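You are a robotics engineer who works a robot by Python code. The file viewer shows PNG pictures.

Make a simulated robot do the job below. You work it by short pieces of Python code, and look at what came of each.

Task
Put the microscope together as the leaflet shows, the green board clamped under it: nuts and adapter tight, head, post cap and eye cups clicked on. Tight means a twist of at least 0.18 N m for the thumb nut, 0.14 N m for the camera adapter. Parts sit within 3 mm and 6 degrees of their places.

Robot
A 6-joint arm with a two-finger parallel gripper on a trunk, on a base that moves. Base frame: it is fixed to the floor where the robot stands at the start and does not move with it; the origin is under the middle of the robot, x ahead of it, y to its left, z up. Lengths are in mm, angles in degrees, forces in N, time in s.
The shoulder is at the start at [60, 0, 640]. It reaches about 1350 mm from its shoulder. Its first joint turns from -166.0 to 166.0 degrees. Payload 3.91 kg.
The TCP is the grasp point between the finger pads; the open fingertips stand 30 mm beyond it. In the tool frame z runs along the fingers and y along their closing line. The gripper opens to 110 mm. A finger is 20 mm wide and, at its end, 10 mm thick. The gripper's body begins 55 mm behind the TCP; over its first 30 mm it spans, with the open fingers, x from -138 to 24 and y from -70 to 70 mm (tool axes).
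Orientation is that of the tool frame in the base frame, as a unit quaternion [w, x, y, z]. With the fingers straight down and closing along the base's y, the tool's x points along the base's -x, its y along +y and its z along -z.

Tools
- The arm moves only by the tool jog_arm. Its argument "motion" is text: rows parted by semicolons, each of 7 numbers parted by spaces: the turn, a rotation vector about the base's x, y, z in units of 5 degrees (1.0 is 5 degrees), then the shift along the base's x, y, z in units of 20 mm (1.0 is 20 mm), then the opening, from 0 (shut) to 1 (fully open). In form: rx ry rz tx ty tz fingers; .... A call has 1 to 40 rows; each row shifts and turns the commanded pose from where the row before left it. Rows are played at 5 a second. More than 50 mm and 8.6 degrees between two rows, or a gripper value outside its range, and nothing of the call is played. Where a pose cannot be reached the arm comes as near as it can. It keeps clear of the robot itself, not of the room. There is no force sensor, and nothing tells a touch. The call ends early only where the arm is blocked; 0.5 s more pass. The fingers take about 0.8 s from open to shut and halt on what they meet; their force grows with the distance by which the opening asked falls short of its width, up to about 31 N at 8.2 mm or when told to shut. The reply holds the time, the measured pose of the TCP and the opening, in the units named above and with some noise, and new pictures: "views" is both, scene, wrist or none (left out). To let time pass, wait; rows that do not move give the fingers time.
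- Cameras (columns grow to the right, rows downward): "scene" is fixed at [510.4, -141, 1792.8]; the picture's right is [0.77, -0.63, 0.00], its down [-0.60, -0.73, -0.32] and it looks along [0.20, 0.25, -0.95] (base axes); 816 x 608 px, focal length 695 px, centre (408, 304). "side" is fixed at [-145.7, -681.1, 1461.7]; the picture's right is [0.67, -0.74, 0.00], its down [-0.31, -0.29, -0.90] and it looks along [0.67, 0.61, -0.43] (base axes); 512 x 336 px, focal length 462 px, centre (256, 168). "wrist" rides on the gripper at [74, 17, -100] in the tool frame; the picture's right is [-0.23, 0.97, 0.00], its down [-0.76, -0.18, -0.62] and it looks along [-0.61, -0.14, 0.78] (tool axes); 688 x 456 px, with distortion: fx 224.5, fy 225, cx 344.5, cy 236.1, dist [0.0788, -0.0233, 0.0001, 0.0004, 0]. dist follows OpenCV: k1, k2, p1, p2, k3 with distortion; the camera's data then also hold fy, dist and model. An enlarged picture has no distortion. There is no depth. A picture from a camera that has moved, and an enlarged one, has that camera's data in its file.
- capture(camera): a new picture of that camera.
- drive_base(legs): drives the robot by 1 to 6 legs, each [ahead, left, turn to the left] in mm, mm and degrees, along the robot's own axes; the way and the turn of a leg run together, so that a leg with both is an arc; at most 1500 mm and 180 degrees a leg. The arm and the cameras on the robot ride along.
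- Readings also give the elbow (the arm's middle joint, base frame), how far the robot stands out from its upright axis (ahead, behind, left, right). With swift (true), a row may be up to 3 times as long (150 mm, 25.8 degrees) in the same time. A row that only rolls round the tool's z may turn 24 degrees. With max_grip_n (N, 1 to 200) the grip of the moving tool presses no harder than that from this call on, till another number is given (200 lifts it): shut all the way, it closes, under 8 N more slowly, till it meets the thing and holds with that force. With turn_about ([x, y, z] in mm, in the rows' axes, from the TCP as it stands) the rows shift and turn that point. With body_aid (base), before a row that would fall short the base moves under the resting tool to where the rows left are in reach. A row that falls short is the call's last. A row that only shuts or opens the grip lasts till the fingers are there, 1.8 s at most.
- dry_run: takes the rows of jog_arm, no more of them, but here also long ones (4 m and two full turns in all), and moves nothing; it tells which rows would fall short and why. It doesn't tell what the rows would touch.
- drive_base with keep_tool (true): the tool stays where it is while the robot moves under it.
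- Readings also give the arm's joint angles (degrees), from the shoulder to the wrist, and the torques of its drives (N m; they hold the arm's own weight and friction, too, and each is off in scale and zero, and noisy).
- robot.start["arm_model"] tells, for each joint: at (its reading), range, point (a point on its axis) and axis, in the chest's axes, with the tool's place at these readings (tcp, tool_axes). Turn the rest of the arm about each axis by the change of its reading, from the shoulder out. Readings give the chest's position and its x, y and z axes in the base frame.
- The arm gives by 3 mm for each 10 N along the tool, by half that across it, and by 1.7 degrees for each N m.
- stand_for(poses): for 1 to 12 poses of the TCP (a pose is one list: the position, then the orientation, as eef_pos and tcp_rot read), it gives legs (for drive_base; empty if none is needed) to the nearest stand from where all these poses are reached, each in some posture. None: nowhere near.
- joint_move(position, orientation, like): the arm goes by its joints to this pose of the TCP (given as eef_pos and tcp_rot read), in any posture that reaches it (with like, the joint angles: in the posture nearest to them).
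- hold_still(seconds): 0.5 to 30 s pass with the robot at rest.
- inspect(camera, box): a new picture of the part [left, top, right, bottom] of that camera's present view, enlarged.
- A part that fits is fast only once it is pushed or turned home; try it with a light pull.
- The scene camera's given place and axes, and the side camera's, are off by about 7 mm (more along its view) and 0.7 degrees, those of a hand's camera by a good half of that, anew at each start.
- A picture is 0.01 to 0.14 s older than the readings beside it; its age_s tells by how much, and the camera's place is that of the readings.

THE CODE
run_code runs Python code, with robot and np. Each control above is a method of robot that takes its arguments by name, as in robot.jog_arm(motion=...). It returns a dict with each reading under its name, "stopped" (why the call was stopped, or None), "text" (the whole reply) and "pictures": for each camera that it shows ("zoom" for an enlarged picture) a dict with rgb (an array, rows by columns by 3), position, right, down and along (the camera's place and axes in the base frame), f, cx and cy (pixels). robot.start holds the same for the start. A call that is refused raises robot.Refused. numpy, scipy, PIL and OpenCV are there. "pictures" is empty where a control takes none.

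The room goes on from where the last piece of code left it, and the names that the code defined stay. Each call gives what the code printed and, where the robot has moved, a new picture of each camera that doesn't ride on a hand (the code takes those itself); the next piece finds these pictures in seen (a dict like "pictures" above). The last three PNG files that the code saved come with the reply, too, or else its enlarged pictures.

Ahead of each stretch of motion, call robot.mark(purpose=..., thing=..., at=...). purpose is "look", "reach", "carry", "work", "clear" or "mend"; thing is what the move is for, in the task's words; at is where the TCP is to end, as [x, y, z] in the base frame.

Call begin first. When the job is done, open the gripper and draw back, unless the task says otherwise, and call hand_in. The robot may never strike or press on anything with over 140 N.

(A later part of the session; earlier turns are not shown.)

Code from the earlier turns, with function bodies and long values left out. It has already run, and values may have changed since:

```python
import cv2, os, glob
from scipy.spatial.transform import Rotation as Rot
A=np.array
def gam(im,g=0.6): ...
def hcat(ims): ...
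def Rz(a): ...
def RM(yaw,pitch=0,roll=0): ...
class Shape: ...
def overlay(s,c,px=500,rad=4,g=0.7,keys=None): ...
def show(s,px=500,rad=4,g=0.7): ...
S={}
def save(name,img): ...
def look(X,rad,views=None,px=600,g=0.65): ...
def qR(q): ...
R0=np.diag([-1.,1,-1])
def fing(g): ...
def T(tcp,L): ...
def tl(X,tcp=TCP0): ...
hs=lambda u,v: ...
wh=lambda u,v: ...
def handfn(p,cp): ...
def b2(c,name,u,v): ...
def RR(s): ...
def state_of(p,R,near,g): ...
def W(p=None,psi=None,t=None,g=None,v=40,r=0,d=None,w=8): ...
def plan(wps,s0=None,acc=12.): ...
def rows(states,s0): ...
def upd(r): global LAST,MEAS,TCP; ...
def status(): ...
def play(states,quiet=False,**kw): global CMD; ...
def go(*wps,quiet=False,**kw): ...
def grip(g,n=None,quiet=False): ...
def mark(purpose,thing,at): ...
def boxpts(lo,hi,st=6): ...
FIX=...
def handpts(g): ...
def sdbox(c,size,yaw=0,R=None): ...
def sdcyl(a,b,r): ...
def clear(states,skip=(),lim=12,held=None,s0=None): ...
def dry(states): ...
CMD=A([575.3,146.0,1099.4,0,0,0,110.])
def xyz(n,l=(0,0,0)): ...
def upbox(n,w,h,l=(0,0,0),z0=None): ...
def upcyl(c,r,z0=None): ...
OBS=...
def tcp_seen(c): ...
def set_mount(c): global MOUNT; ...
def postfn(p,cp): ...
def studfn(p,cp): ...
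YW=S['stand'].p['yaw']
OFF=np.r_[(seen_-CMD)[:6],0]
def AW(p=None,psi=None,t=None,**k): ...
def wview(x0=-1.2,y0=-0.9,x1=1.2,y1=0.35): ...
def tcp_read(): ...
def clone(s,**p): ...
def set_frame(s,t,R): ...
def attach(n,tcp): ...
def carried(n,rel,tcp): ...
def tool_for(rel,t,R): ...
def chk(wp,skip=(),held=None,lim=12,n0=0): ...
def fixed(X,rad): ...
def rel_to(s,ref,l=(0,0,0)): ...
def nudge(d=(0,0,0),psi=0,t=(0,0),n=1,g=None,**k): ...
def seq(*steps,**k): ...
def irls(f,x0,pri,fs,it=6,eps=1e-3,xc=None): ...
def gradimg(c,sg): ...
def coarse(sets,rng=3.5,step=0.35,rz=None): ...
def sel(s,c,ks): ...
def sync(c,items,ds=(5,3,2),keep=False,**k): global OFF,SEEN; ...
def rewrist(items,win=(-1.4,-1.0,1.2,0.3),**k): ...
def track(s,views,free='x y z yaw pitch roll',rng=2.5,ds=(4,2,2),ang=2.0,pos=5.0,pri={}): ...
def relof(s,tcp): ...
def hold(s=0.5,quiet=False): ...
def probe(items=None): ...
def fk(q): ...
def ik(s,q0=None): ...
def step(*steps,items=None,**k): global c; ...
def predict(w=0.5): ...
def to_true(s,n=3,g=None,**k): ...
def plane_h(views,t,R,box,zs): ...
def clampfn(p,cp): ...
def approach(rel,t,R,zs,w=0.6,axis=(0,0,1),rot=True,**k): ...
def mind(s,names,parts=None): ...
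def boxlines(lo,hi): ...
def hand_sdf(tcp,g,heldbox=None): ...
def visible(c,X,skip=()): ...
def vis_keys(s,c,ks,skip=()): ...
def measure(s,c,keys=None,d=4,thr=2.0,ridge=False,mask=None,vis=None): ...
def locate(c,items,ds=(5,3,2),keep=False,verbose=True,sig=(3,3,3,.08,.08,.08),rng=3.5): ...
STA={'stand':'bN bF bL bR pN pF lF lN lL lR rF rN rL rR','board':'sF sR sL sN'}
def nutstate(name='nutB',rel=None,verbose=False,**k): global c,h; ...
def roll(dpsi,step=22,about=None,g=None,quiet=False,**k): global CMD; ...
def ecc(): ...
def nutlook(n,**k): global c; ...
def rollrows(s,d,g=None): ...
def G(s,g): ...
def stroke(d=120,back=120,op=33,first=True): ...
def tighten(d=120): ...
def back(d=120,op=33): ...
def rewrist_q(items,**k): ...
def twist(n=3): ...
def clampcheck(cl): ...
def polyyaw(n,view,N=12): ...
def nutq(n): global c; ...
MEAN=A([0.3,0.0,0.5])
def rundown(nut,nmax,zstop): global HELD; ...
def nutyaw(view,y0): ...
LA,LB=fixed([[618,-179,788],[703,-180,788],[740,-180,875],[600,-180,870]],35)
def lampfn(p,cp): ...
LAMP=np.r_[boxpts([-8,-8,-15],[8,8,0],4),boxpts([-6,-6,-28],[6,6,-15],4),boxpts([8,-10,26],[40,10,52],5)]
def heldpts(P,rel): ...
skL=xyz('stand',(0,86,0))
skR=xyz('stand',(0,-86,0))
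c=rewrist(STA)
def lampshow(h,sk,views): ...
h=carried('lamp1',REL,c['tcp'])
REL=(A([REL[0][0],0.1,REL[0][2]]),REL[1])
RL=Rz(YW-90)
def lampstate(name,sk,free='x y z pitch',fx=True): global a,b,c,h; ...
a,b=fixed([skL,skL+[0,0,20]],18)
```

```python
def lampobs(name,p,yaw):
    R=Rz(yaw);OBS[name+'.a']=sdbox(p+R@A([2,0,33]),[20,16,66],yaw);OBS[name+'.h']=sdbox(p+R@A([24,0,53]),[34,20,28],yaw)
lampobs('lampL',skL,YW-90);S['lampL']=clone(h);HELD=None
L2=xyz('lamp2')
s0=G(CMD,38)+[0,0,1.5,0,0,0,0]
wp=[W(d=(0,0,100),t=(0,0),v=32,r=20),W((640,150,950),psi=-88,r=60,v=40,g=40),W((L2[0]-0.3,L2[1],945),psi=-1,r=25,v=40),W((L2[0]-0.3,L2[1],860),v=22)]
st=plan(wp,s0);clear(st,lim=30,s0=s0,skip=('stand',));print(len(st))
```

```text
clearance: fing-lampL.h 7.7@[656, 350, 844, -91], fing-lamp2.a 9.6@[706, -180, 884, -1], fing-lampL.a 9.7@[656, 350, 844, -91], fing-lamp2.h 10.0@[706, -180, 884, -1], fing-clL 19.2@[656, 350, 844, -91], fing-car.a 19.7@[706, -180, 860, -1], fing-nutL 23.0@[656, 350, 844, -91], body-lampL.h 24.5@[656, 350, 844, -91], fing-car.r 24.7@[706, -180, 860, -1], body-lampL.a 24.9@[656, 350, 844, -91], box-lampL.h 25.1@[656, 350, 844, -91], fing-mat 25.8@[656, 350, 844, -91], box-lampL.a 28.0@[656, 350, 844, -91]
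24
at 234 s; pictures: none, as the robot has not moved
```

```python
mark('clear','lamp',CMD[:3]+[0,0,100]);play([s0],quiet=True)
mark('reach','lamp',[L2[0],L2[1],835]);go(*wp)
c=wview(-1.4,-1.0,1.2,0.3);sync(c,{'mat':None,'car':'ri oN oR iF iL'})
l=clone(S['lamp2'],pitch=2.2,x=L2[0]+0.1);track(l,[(c,'oN oL oR bN f2'),(LA,'oL oR'),(LB,'oN oR bN bR')],'x y z yaw pitch',rng=0,ds=(6,3,2));save('b.png',show(l,500,6,0.6))
save('a.png',cv2.resize(gam(c['rgb'],0.7),None,fx=0.4,fy=0.4,interpolation=cv2.INTER_AREA))
```

```text
t=240.4 meas [705.9, -180.1, 860.3, -0.92, 0.23, 0.23, 40.0] err [0.39, 0.22, 0.3, 0.08, 0.23, 0.23] tq [0.33, -36.01, -1.54, -20.71, 0.03, -0.39, -0.1] j6 -14.9 
view k [-0.46  0.32  0.09  0.04  0.12  0.  ] sd [0.14 0.14 0.08] mat:25/0.23 car:59/0.86
seen [ 705.06 -181.11  859.     -0.89    0.31    0.13   40.  ] seen-meas [-0.84 -1.01 -1.3   0.02  0.08 -0.1 ] seen-cmd [-0.44 -0.79 -1.    0.11  0.31  0.13]
x=705.87(0.07) y=-180.10(0.03) z=815.48(0.13) yaw=-1.02(0.31) pitch=2.69(0.24) | wrist:43/0.08 scene:20/1.17 side:39/0.28
at 240 s; pictures: scene, side, b.png, a.png
```

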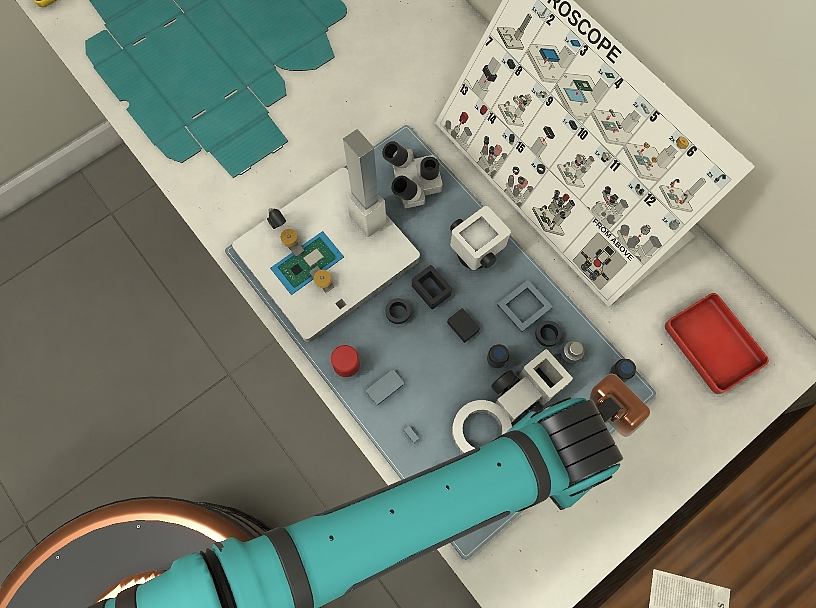

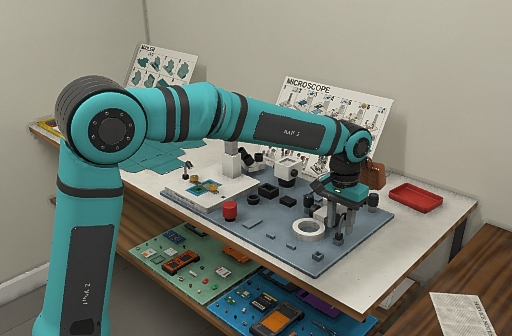

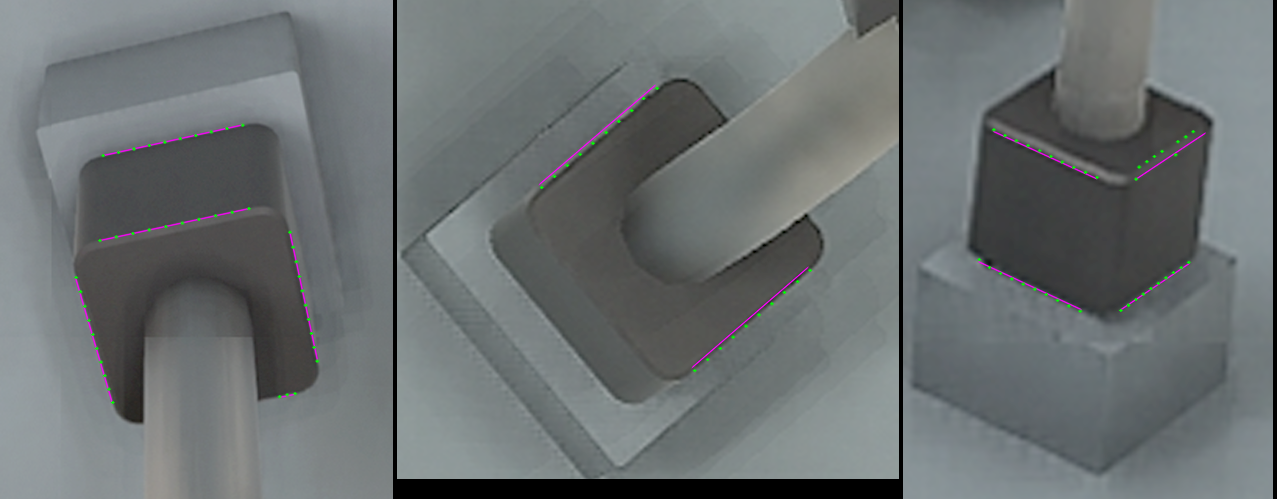

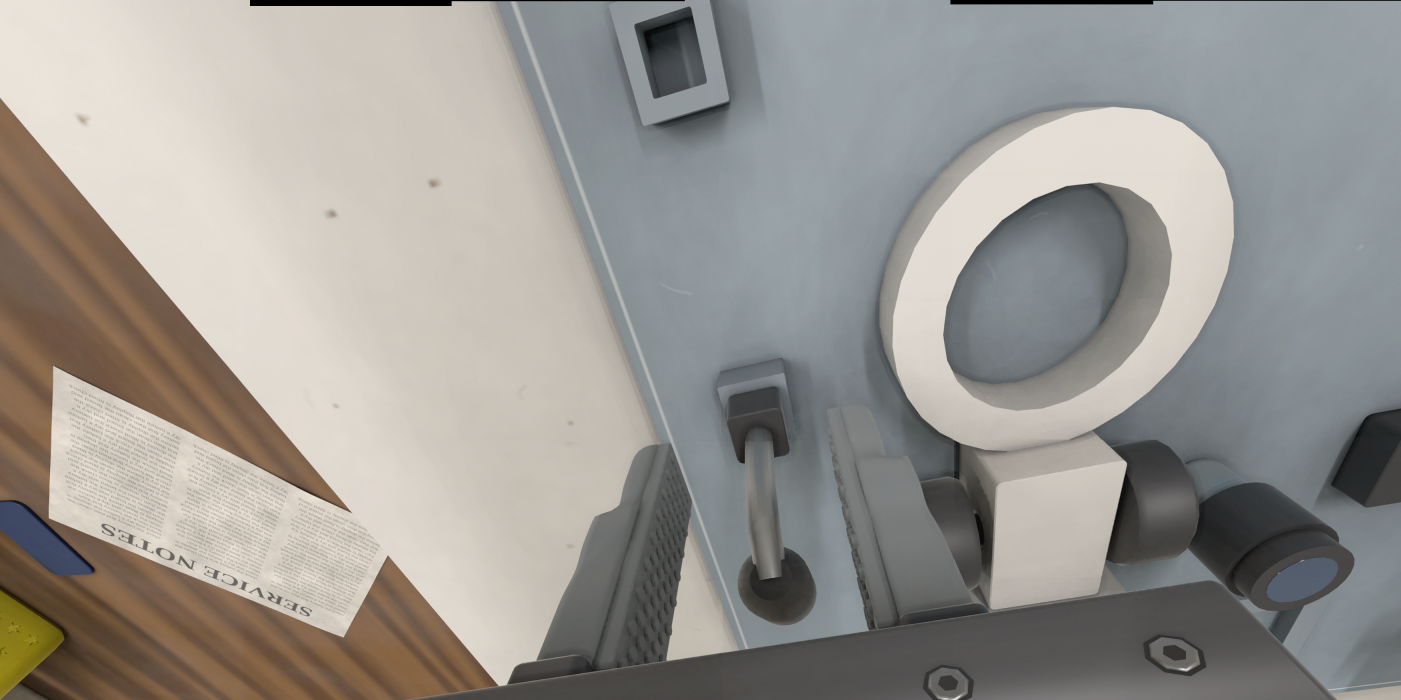

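```python
S['lamp2'].p.update({k:l.p[k] for k in('x','y','z','pitch')});WLP2=c
go(W((705.6,-180.0,834.3),psi=CMD[3]-0.1,g=26,v=14));grip(0)
c=wview(-1.4,-1.0,1.2,0.3);sync(c,{'mat':None,'car':'ri'})
l=clone(S['lamp2']);l.p['y']=c['tcp'][0][1];l.p['yaw']=SEEN[3];track(l,[(c,'oN bN')],'x pitch',rng=0,ds=(8,3,2));REL=relof(l,c['tcp']);pit=Rot.from_matrix(np.diag([-1.,1,-1])@REL[1]).as_euler('ZYX',degrees=True);print(REL[0],pit)
REL=(A([REL[0][0],0.1,REL[0][2]]),np.diag([-1.,1,-1])@RM(0,pit[1],0))
for k in('lamp2.a','lamp2.h'): OBS.pop(k)
HP=(heldpts(LAMP,REL),16);RRt=Rz(YW+90)
e=tool_for(REL,skR+[0,0,27.8+3.5],RRt);print(e)
wp=[W(d=(0.7,0,20),v=10),W(d=(0,0,75),v=35,r=35),W((e[0],e[1]-25,930),psi=e[3],t=e[4:6],r=30,v=40),W((e[0]-0.3,e[1],895),v=20,r=10),W(e[:3]-MEAN,v=14)]
st=plan(wp);clear(st,lim=30,held=HP,skip=('mat',));print(len(st))
```

```text
t=241.4 meas [703.7, -180.2, 836.3, -0.92, -0.0, -0.11, 25.7] err [-1.9, -0.2, 2.0, 0.18, -0.0, -0.11] tq [0.97, -35.63, -0.16, -19.16, 0.04, -0.57, -0.12] j6 -14.7 
t=241.9 meas [703.7, -180.3, 836.2, -0.92, -0.0, -0.11, 14.9] err [-1.9, -0.3, 1.9, 0.18, -0.0, -0.11] tq [0.46, -34.61, -0.9, -19.47, 0.29, -0.53, -0.14] j6 -14.7 
view k [ 0.18  1.11  0.17 -0.    0.11  0.06] sd [0.14 0.14 0.1 ] mat:13/0.46 car:60/0.79
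seen [ 704.61 -180.2   835.05   -0.85    0.14   -0.23   14.9 ] seen-meas [ 0.91  0.1  -1.15  0.06  0.14 -0.11] seen-cmd [-0.99 -0.2   0.75  0.25  0.14 -0.23]
x=706.40(0.03) pitch=5.50(0.23) | wrist:20/0.04
[-1.7139122  -0.02237628 19.58438514] [-0.01410273  5.72758473 -0.14416041]
[654.23240004 174.91869755 858.62438543  88.99582527   5.72670509  -0.1003774    0.        ]
clearance: held-stand 2.9@[654, 175, 858, 89], fing-stand 19.4@[654, 175, 858, 89], fing-nutR 21.6@[654, 175, 858, 89], held-clR 22.0@[654, 175, 861, 89], held-nutR 22.0@[654, 175, 865, 89], fing-car.r 22.7@[706, -180, 838, -1], fing-clR 23.8@[654, 175, 858, 89], fing-car.a 24.8@[706, -180, 838, -1]
21
at 242 s; pictures: scene, side, 3257_zoom.png, 3258_zoom.png, 3259_zoom.png
```

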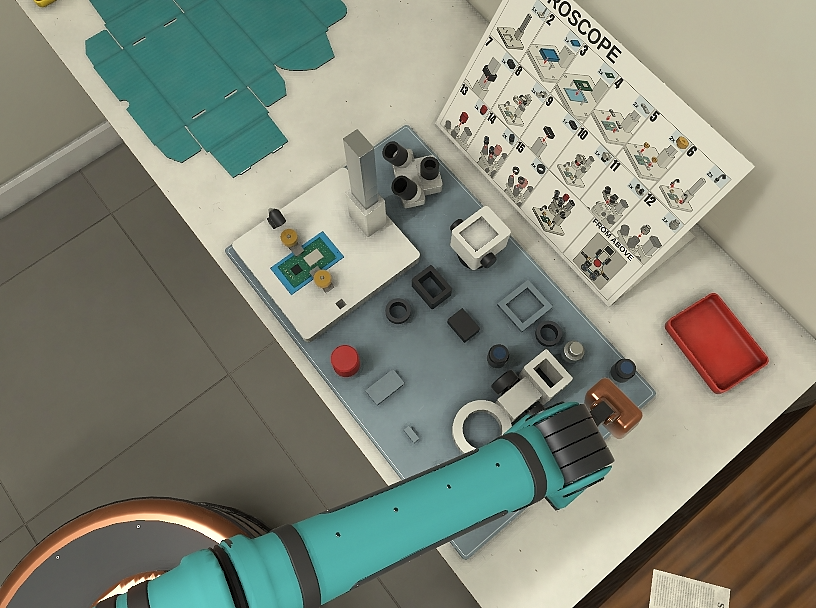

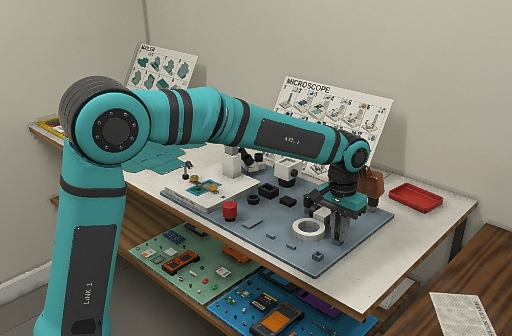

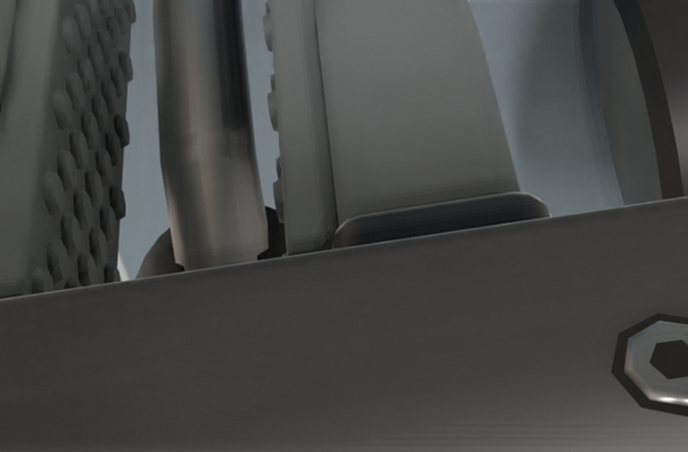

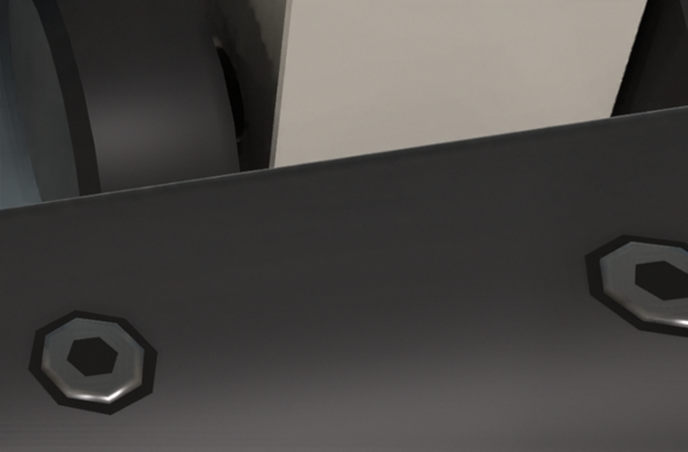

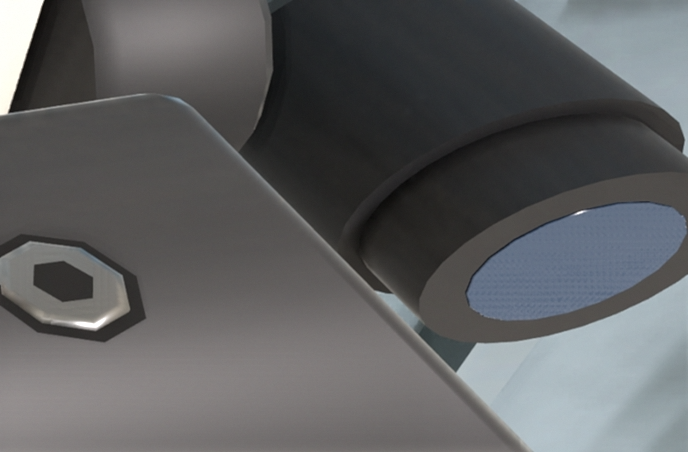

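```python
a,b=fixed([L2,L2+[20,0,50]],22)
l2=clone(S['lamp2']);l2.p['y']=c['tcp'][0][1];l2.p['yaw']=SEEN[3];track(l2,[(c,'bN')],'x',rng=0,ds=(8,3,2))
save('a.png',hcat([overlay(l,c,600,8,0.6),overlay(l2,c,600,8,0.6,keys='oN bN')]))
save('b.png',look([L2,L2+[20,0,50]],22,[LB,b],600))
```

```text
x=705.97(0.04) | wrist:10/0.07
at 242 s; pictures: a.png, b.png
```

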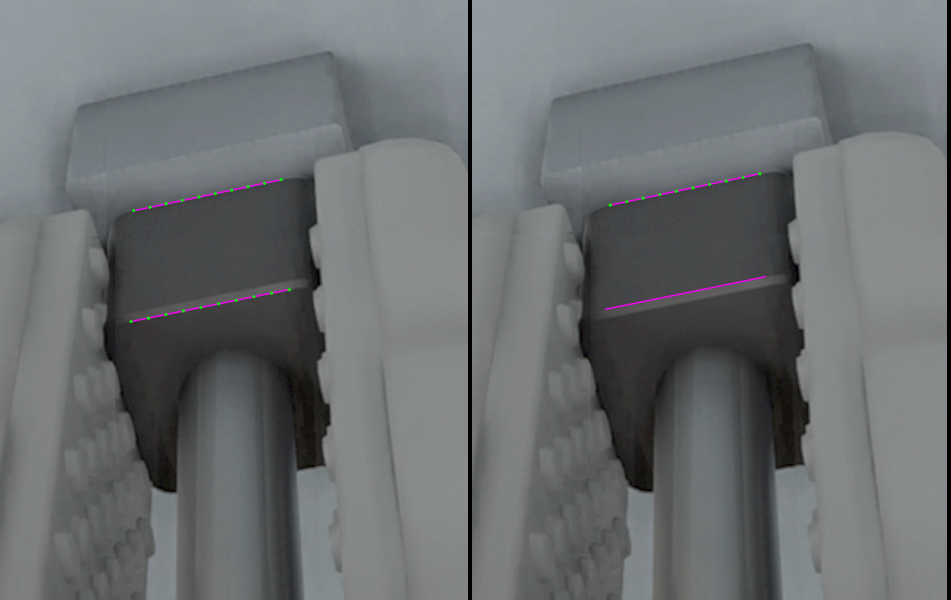

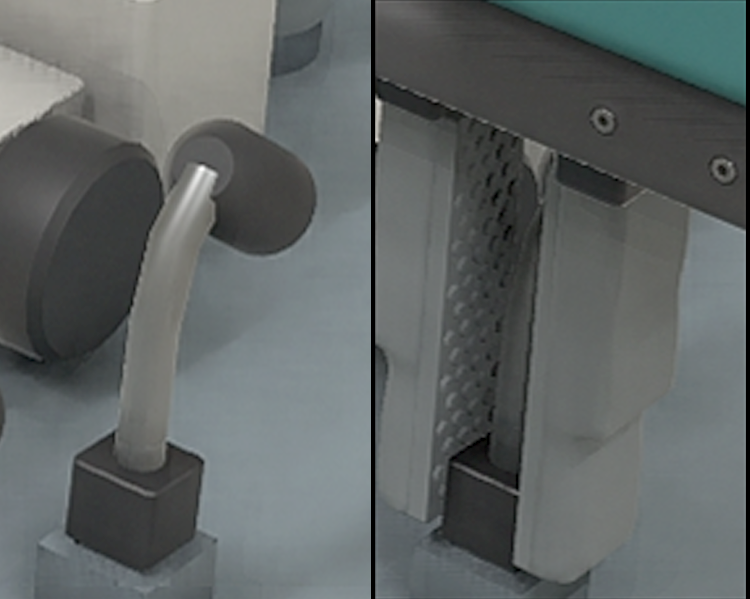

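```python
REL=relof(l2,c['tcp']);REL=(A([REL[0][0],0.1,REL[0][2]+0.0]),np.diag([-1.,1,-1])@RM(0,2.6,0));print(REL[0])
HP=(heldpts(LAMP,REL),16)
e=tool_for(REL,skR+[0,0,27.8+3.5],RRt);print(e)
wp=[W(d=(0.4,0,20),v=10),W(d=(0,0,75),v=35,r=35),W((e[0],e[1]-25,930),psi=e[3],t=e[4:6],r=30,v=40),W((e[0]-0.3,e[1],895),v=20,r=10),W(e[:3]-MEAN,v=14)]
mark('carry','lamp',[e[0],e[1],841]);go(*wp)
HELD=([-1,0,33],[16,16,28])
lampstate('lamp2',skR);a,b=fixed([skR,skR+[0,0,20]],18);save('a.png',lampshow(h,skR,(c,b,a)))
```

```text
[-1.28849657  0.1        19.58268273]
[654.25841374 176.40282433 858.8128927   88.99582527   2.59960069  -0.04556567   0.        ]
t=247.3 meas [653.9, 177.8, 858.9, 89.03, 2.67, -0.27, 14.9] err [-0.06, 1.4, 0.59, 0.03, 0.07, -0.22] tq [1.67, -30.54, -0.16, -19.4, 0.37, -0.44, -0.1] j6 -74.2 
seen [654.73 176.91 858.88  89.08   2.53  -0.2   14.9 ] seen-meas [ 0.83 -0.89 -0.02  0.05 -0.14  0.07] seen-cmd [ 0.77  0.51  0.57  0.09 -0.07 -0.15]
x=654.59(0.05) y=179.05(0.03) pitch=0.39(0.11) | wrist:37/0.08
   tip [  0.46 -85.71   3.56  90.08   0.39  -0.16] in hand [-1.28  0.23 19.58]
at 247 s; pictures: scene, side, a.png
```

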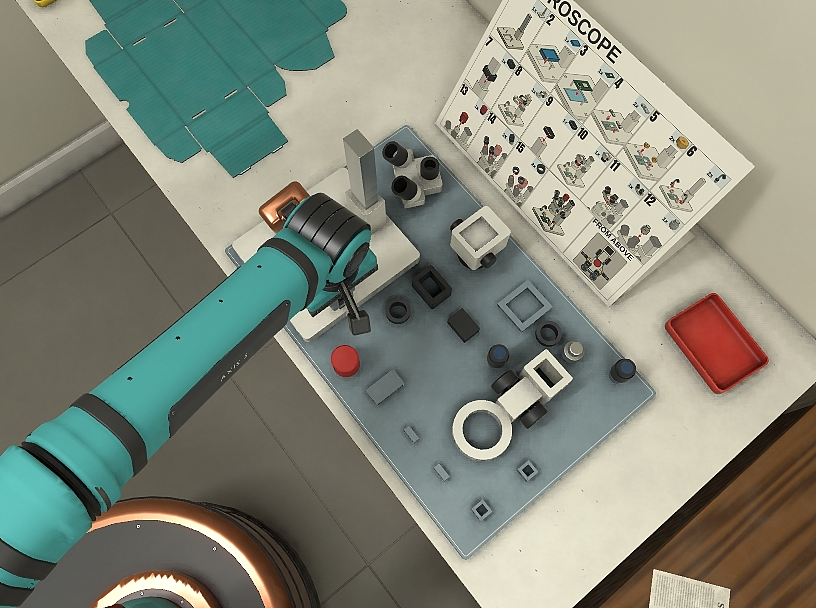

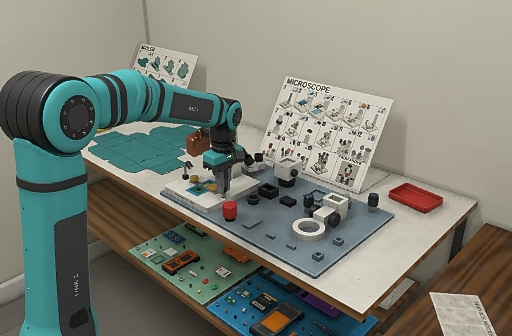

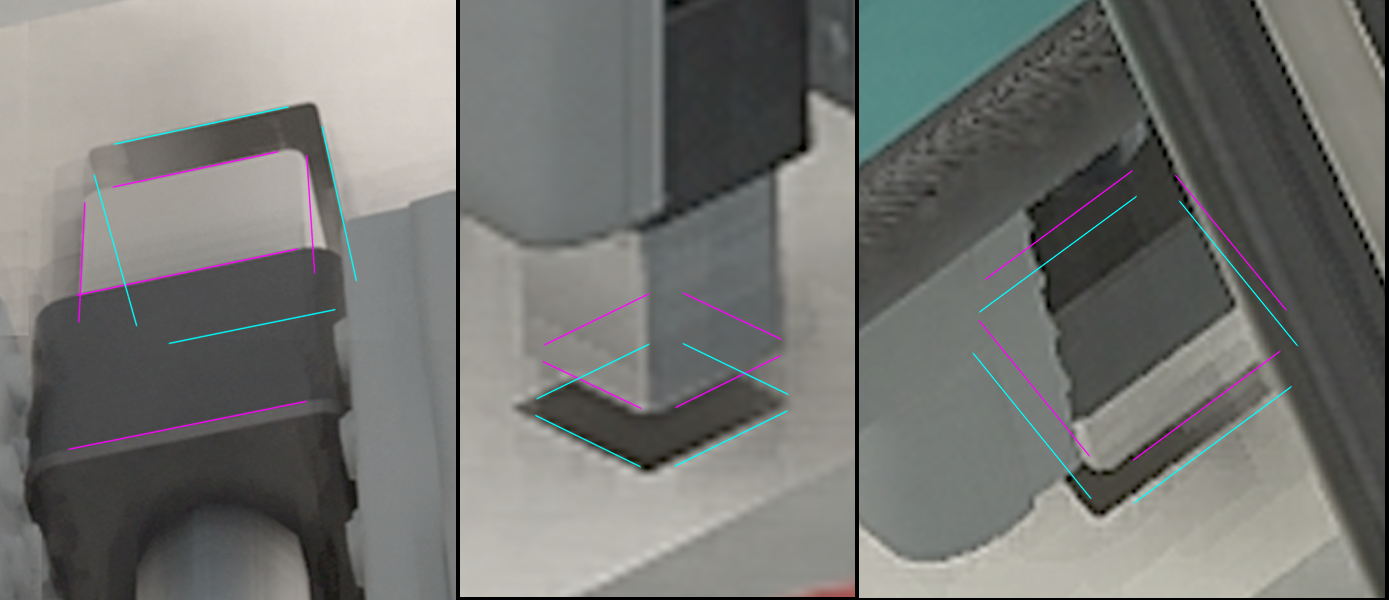

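```python
REL=relof(h,c['tcp'])
seq((-0.25,-0.1,-3.2),(0,0,-3.3))
r_=lampstate('lamp2',skR)
if r_[2]<-2.0 and OFF[2]<1.6:
    seq((0,0,-5),(0,0,-4.5),(0,0,-(14+r_[2])+9.5-1.2));r_=lampstate('lamp2',skR)
a,b=fixed([skR,skR+[0,0,20]],18);save('a.png',lampshow(h,skR,(c,b,a)))
```

```text
t=247.9 meas [654.0, 177.0, 854.9, 88.87, 2.59, -0.51, 14.9] err [0.29, 0.69, 3.09, -0.13, -0.01, -0.47] tq [-0.79, -27.16, -0.94, -16.73, 0.47, -0.08, -0.07] j6 -74.1 
seen [655.04 176.9  854.38  88.98   2.62  -0.57  14.9 ] seen-meas [ 1.04 -0.1  -0.52  0.12  0.03 -0.06] seen-cmd [ 1.33  0.59  2.57 -0.01  0.02 -0.52]
x=655.00(0.05) y=179.07(0.03) pitch=0.50(0.16) | wrist:38/0.27
   tip [  1.05 -85.74  -0.93  89.97   0.5   -0.52] in hand [-1.27  0.26 19.58]
at 248 s; pictures: scene, side, a.png
```

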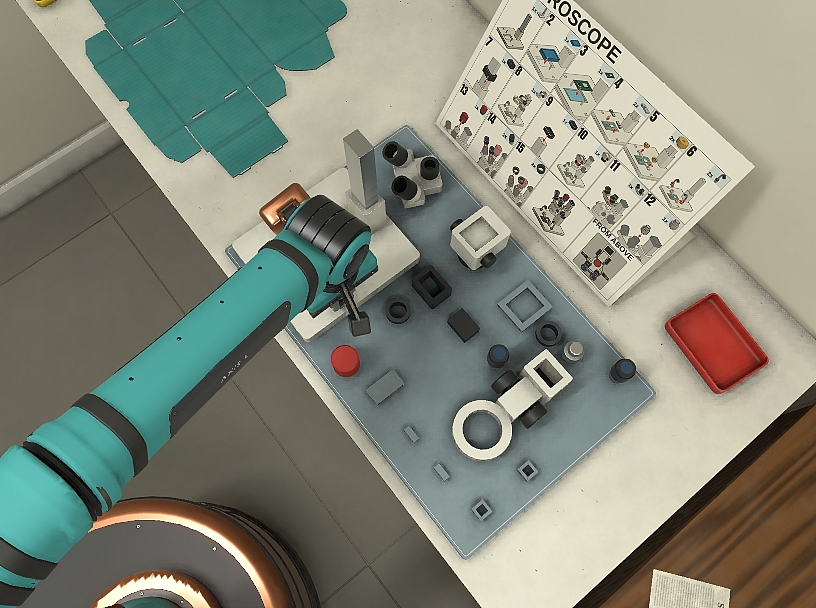

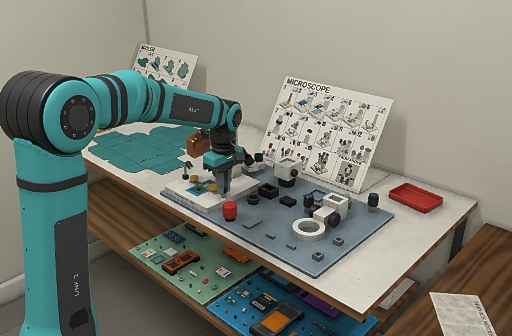

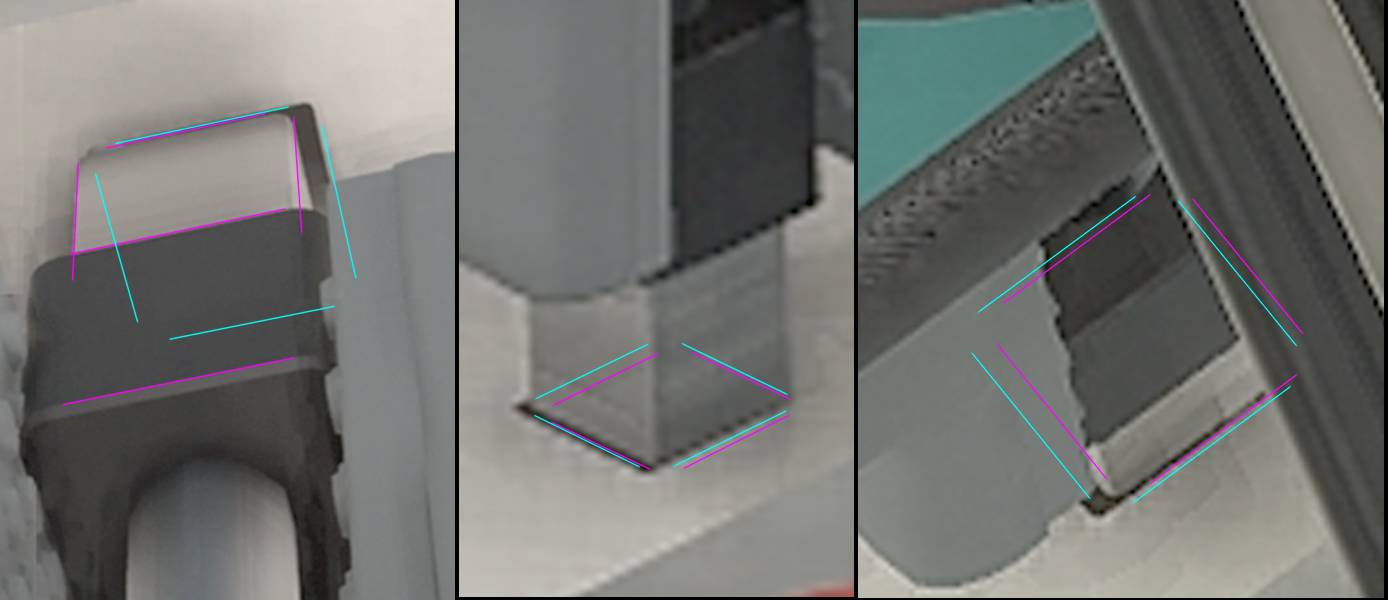

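```python
seq((-0.9,-0.1,1.2),(0,0,-1.2))
r_=lampstate('lamp2',skR)
if r_[2]<-1.9 and OFF[2]<1.6:
    seq((0,0,-5),(0,0,-4.5),(0,0,-(14+r_[2])+9.5-1.2));r_=lampstate('lamp2',skR)
a,b=fixed([skR,skR+[0,0,20]],18);save('a.png',lampshow(h,skR,(c,b,a)))
```

```text
t=248.7 meas [653.6, 178.1, 853.5, 89.03, 2.43, -0.51, 14.9] err [0.79, 1.88, 1.69, 0.03, -0.17, -0.46] tq [-1.38, -31.42, -0.63, -19.12, 0.43, 0.07, -0.13] j6 -74.1 
seen [653.91 177.17 851.94  89.02   2.43  -0.44  14.9 ] seen-meas [ 0.31 -0.93 -1.56 -0.    0.01  0.07] seen-cmd [ 1.11  0.95  0.13  0.03 -0.16 -0.39]
x=653.87(0.05) y=179.28(0.03) pitch=0.47(0.18) | wrist:37/0.07
   tip [ -0.15 -85.53  -3.38  90.02   0.47  -0.4 ] in hand [-1.27  0.22 19.58]
t=249.6 meas [654.1, 177.6, 840.7, 89.03, 2.67, -0.1, 14.9] err [1.29, 1.38, 0.71, 0.03, 0.07, -0.06] tq [0.52, -30.05, -0.14, -20.09, 0.4, -0.33, -0.13] j6 -74.2 
seen [653.81 176.69 841.38  89.1    2.54  -0.23  14.9 ] seen-meas [-0.29 -0.91  0.68  0.07 -0.13 -0.13] seen-cmd [ 1.01  0.47  1.39  0.1  -0.06 -0.19]
x=653.57(0.08) y=178.83(0.03) pitch=0.41(0.20) | wrist:22/0.04
   tip [ -0.54 -85.96 -13.93  90.1    0.41  -0.19] in hand [-1.27  0.34 19.58]
at 250 s; pictures: scene, side, a.png
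```

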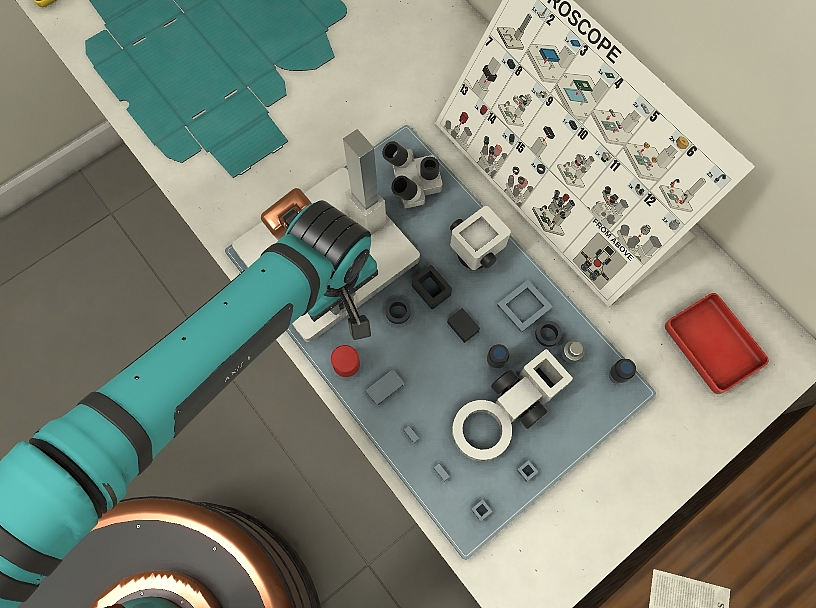

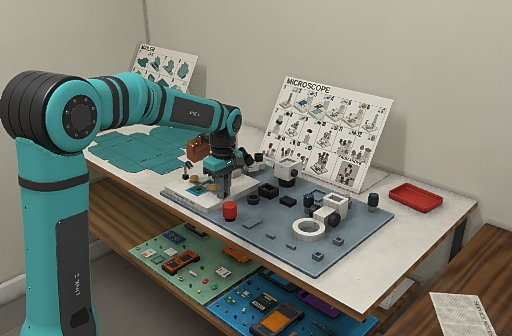

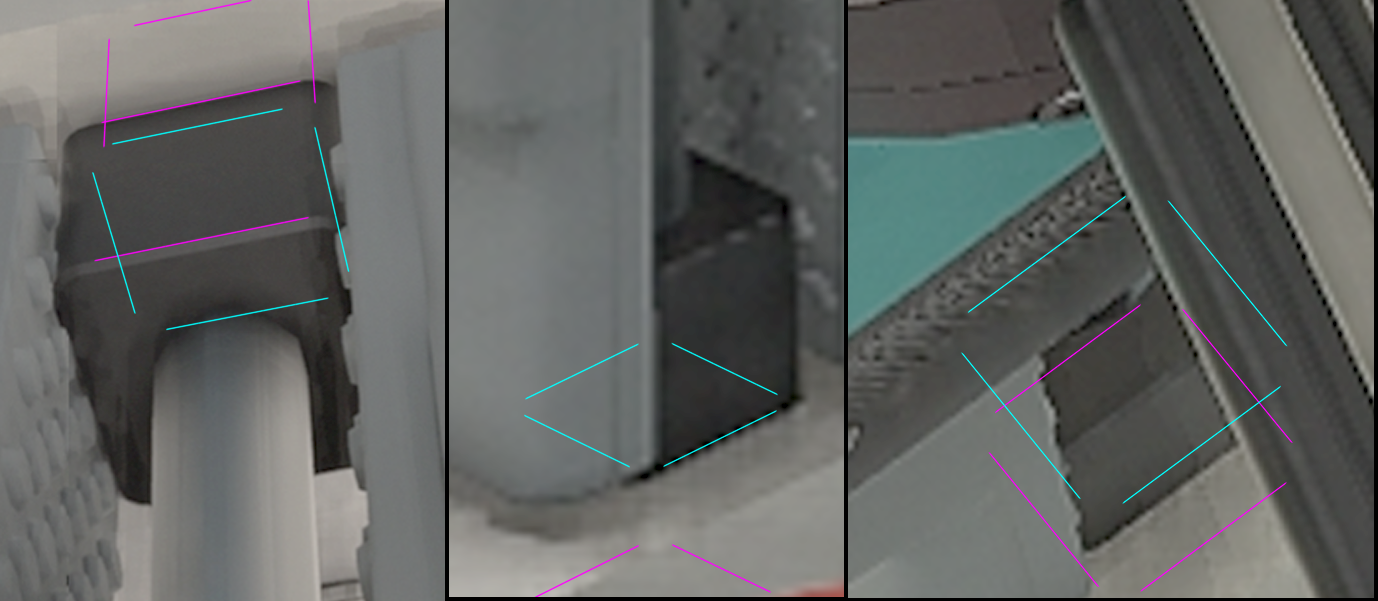

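```python
lampobs('lampR',skR,YW+90);S['lampR']=clone(h);HELD=None
print(list(FIX),{k:(v.min(0).round(),v.max(0).round()) for k,v in FIX.items()})
def leanstate(tip,psi,th,g):
    # lean toward the copper side by th degrees
    R=Rz(psi)@Rot.from_euler('y',th,degrees=True).as_matrix()@R0
    return state_of(A(tip)-R[:,2]*30,R,psi,g)
PT=xyz('post');print(PT,S['post'])
for psi,off,g in((179,(-15.5,0),60),(-91,(0,-21.5),48)):
  for th in(15,17,20):
    s1=leanstate(xyz('collar',(*off,-11)),psi,th,g);s2=leanstate(PT+Rz(YW)@A([*off,-143.2+25-11]),psi,th,g)
    print(psi,th,s1.round(1));clear(s1,skip=('collar','mat'),lim=16);clear(s2,lim=16)
a,b=fixed([xyz('collar'),PT,PT-[0,0,200]],40)
save('a.png',look([xyz('collar'),PT,PT-[0,0,200]],40,[a,b],800))
```

```text
['body', 'copper', 'cam', 'wrist', 'box'] {'body': (array([ -24.,  -56., -105.]), array([ 24.,  56., -55.])), 'copper': (array([-139.,  -42., -150.]), array([-40.,  42., -55.])), 'cam': (array([  35.,   -1., -150.]), array([103.,  37., -88.])), 'wrist': (array([ -62.,  -62., -260.]), array([  62.,   62., -112.])), 'box': (array([ -62.,  -20., -100.]), array([-24.,  20., -55.]))}
[ 772.65540248  262.38147134 1027.96567995] x=772.66 y=262.38 z=1027.97 yaw=-1.05 w=23.47 h=35.98 t=143.21
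179 15 [754.9 114.9 830.9 179.   -0.3 -15.   60. ]
clearance: fing-stand 8.1@[755, 115, 831, 179], copper-lampR.a 11.9@[755, 115, 831, 179], copper-red 12.1@[755, 115, 831, 179], fing-cap 15.1@[755, 115, 831, 179]
clearance: body-post 2.4@[749, 263, 928, 179], fing-postblock 10.3@[749, 263, 928, 179], fing-post 11.7@[749, 263, 928, 179], cam-post 13.5@[749, 263, 928, 179]
179 17 [753.9 114.9 830.6 179.   -0.3 -17.   60. ]
clearance: copper-red 6.6@[754, 115, 831, 179], fing-stand 8.1@[754, 115, 831, 179], copper-lampR.a 11.9@[754, 115, 831, 179], fing-cap 15.1@[754, 115, 831, 179]
clearance: body-post 5.5@[748, 263, 927, 179], fing-postblock 10.1@[748, 263, 927, 179], fing-post 11.7@[748, 263, 927, 179], cam-post 12.8@[748, 263, 927, 179]
179 20 [752.4 114.9 830.1 179.   -0.3 -20.   60. ]
clearance: copper-red -1.7@[752, 115, 830, 179], fing-stand 8.1@[752, 115, 830, 179], copper-lampR.a 11.9@[752, 115, 830, 179], fing-cap 15.1@[752, 115, 830, 179]
clearance: fing-postblock 9.7@[747, 263, 927, 179], body-post 10.1@[747, 263, 927, 179], fing-post 11.7@[747, 263, 927, 179], cam-post 11.9@[747, 263, 927, 179]
-91 15 [777.7  85.2 830.9 -91.   15.   -0.3  48. ]
clearance: copper-car.s 8.9@[778, 85, 831, -91], copper-ep1 11.9@[778, 85, 831, -91], fing-cupA 14.0@[778, 85, 831, -91]
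clearance: body-post 2.6@[772, 233, 928, -91], cam-post 9.6@[772, 233, 928, -91], fing-postblock 10.4@[772, 233, 928, -91], fing-post 11.9@[772, 233, 928, -91]
-91 17 [777.6  84.2 830.6 -91.   17.   -0.3  48. ]
clearance: copper-car.s 5.8@[778, 84, 831, -91], copper-ep1 7.1@[778, 84, 831, -91], fing-cupA 14.0@[778, 84, 831, -91], copper-car.a 14.6@[778, 84, 831, -91]
clearance: body-post 5.7@[772, 232, 927, -91], cam-post 9.2@[772, 232, 927, -91], fing-postblock 10.2@[772, 232, 927, -91], fing-post 11.9@[772, 232, 927, -91]
-91 20 [777.6  82.7 830.1 -91.   20.   -0.3  48. ]
clearance: copper-car.s 1.5@[778, 83, 830, -91], copper-ep1 2.1@[778, 83, 830, -91], copper-car.a 6.3@[778, 83, 830, -91], fing-cupA 14.1@[778, 83, 830, -91]
clearance: fing-postblock 9.9@[772, 231, 927, -91], cam-post 10.2@[772, 231, 927, -91], body-post 10.3@[772, 231, 927, -91], fing-post 11.9@[772, 231, 927, -91]
at 250 s; pictures: a.png
```

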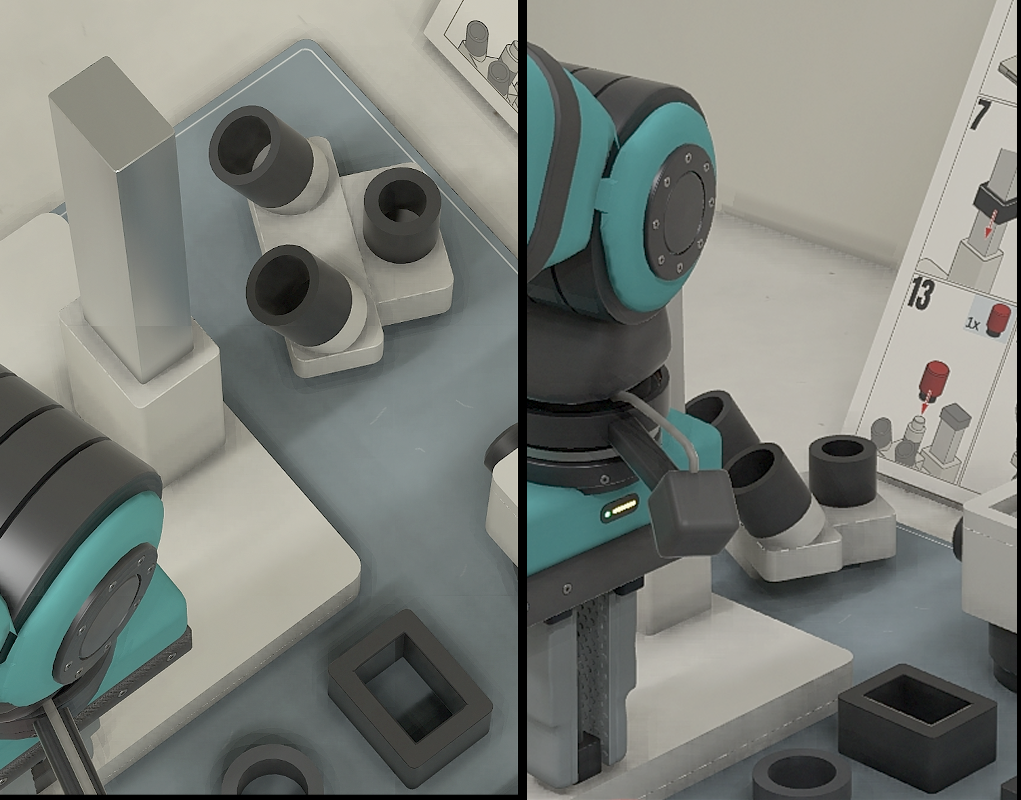

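```python
for nm,ks in(('collar','oF oN oL oR iF iN iL iR'),):
    s=clone(S[nm]);track(s,[(a,ks)],'x y yaw')
gC=leanstate(xyz('collar',(-16,0,-11)),179,17,62)
s0=G(CMD,38)+[0,0,1,0,0,0,0]
wp=[W(d=(0,0,90),t=(0,0),v=32,r=20),W((gC[0]-10,gC[1],915),psi=179,t=gC[4:6],g=62,r=25,v=40),W(gC[:3]+[-0.3,0,22],v=20)]
st=plan(wp,s0);clear(st,lim=25,s0=s0,skip=('stand',));print(len(st));dry(st)
```

```text
x=778.17(0.05) y=114.56(0.07) yaw=-1.00(0.20) | scene:66/0.39
clearance: fing-lampR.h 7.7@[653, 176, 873, 89], fing-lampR.a 9.7@[653, 176, 850, 89], fing-collar 10.9@[753, 115, 853, 179], copper-lampR.a 12.6@[753, 115, 853, 179], fing-clR 21.5@[653, 176, 846, 89]
18
every row is in reach
at 250 s; pictures: scene, side
```

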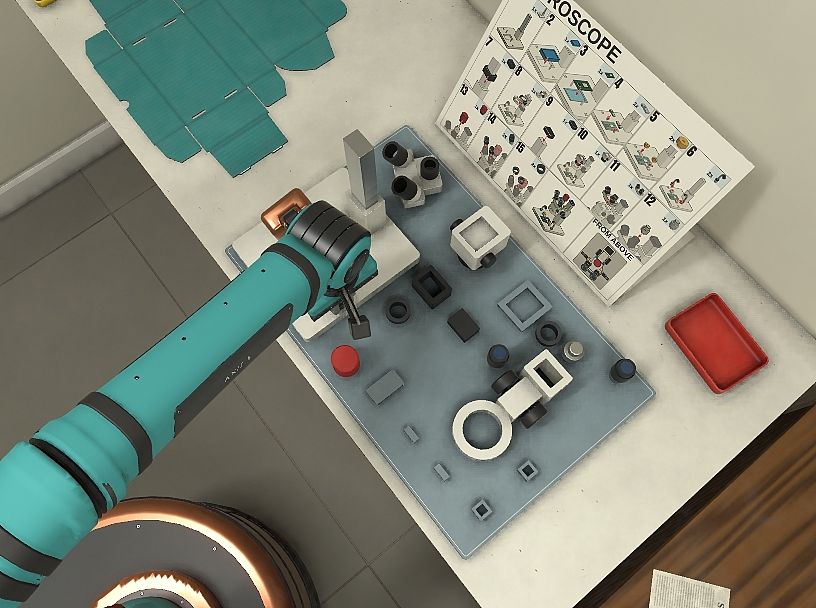

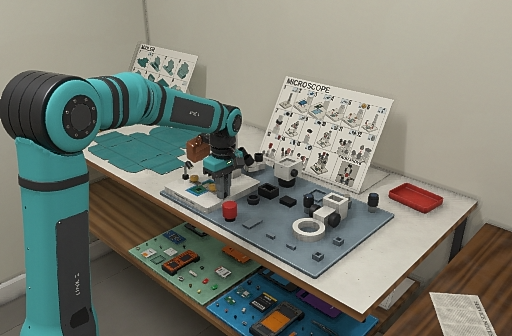

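```python
mark('clear','lamp',CMD[:3]+[0,0,90]);play([s0],quiet=True)
mark('reach','collar',gC[:3]);go(*wp)
c=rewrist({'stand':'bR bN rF rN rL rR','cap':'oF oN oL oR','cupA':'i'})
cl=clone(S['collar']);track(cl,[(c,'oF oN oL oR iF iN iL iR bF'),(a,'oF oN oL oR iF iN iL iR')],'x y z yaw w h iw ih t');save('b.png',show(cl,700,8,0.5))
save('a.png',cv2.resize(gam(c['rgb'],0.7),None,fx=0.4,fy=0.4,interpolation=cv2.INTER_AREA))
a2,b2=fixed([[604,102,836],[654,179,873],[680,114,880]],40);save('c.png',look([[604,102,836],[654,179,873],[680,114,880]],40,[a2,b2],700))
```

```text
t=254.3 meas [753.0, 115.6, 853.8, 179.3, -0.33, -17.13, 62.0] err [-0.09, 0.71, 1.18, 0.3, -0.04, -0.14] tq [0.39, -33.13, -0.36, -20.4, 0.0, -0.39, -0.09] j6 -166.4 
view k [ 1.37  1.29 -0.59  0.01  0.04  0.02] sd [0.22 0.23 0.1 ] stand:6/1.53 cap:35/0.20 cupA:32/0.16
seen [753.05 115.07 854.15 179.27  -0.46 -17.14  62.  ] seen-meas [ 0.05 -0.53  0.35 -0.03 -0.12 -0.01] seen-cmd [-0.04  0.18  1.53  0.27 -0.16 -0.14]
x=778.07(0.02) y=114.41(0.03) z=813.20(0.14) yaw=-0.97(0.08) w=39.91(0.06) h=52.01(0.07) iw=24.63(0.08) ih=37.77(0.07) t=24.90(5.00) | wrist:66/0.14 scene:66/0.31
at 254 s; pictures: scene, side, b.png, a.png, c.png
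```

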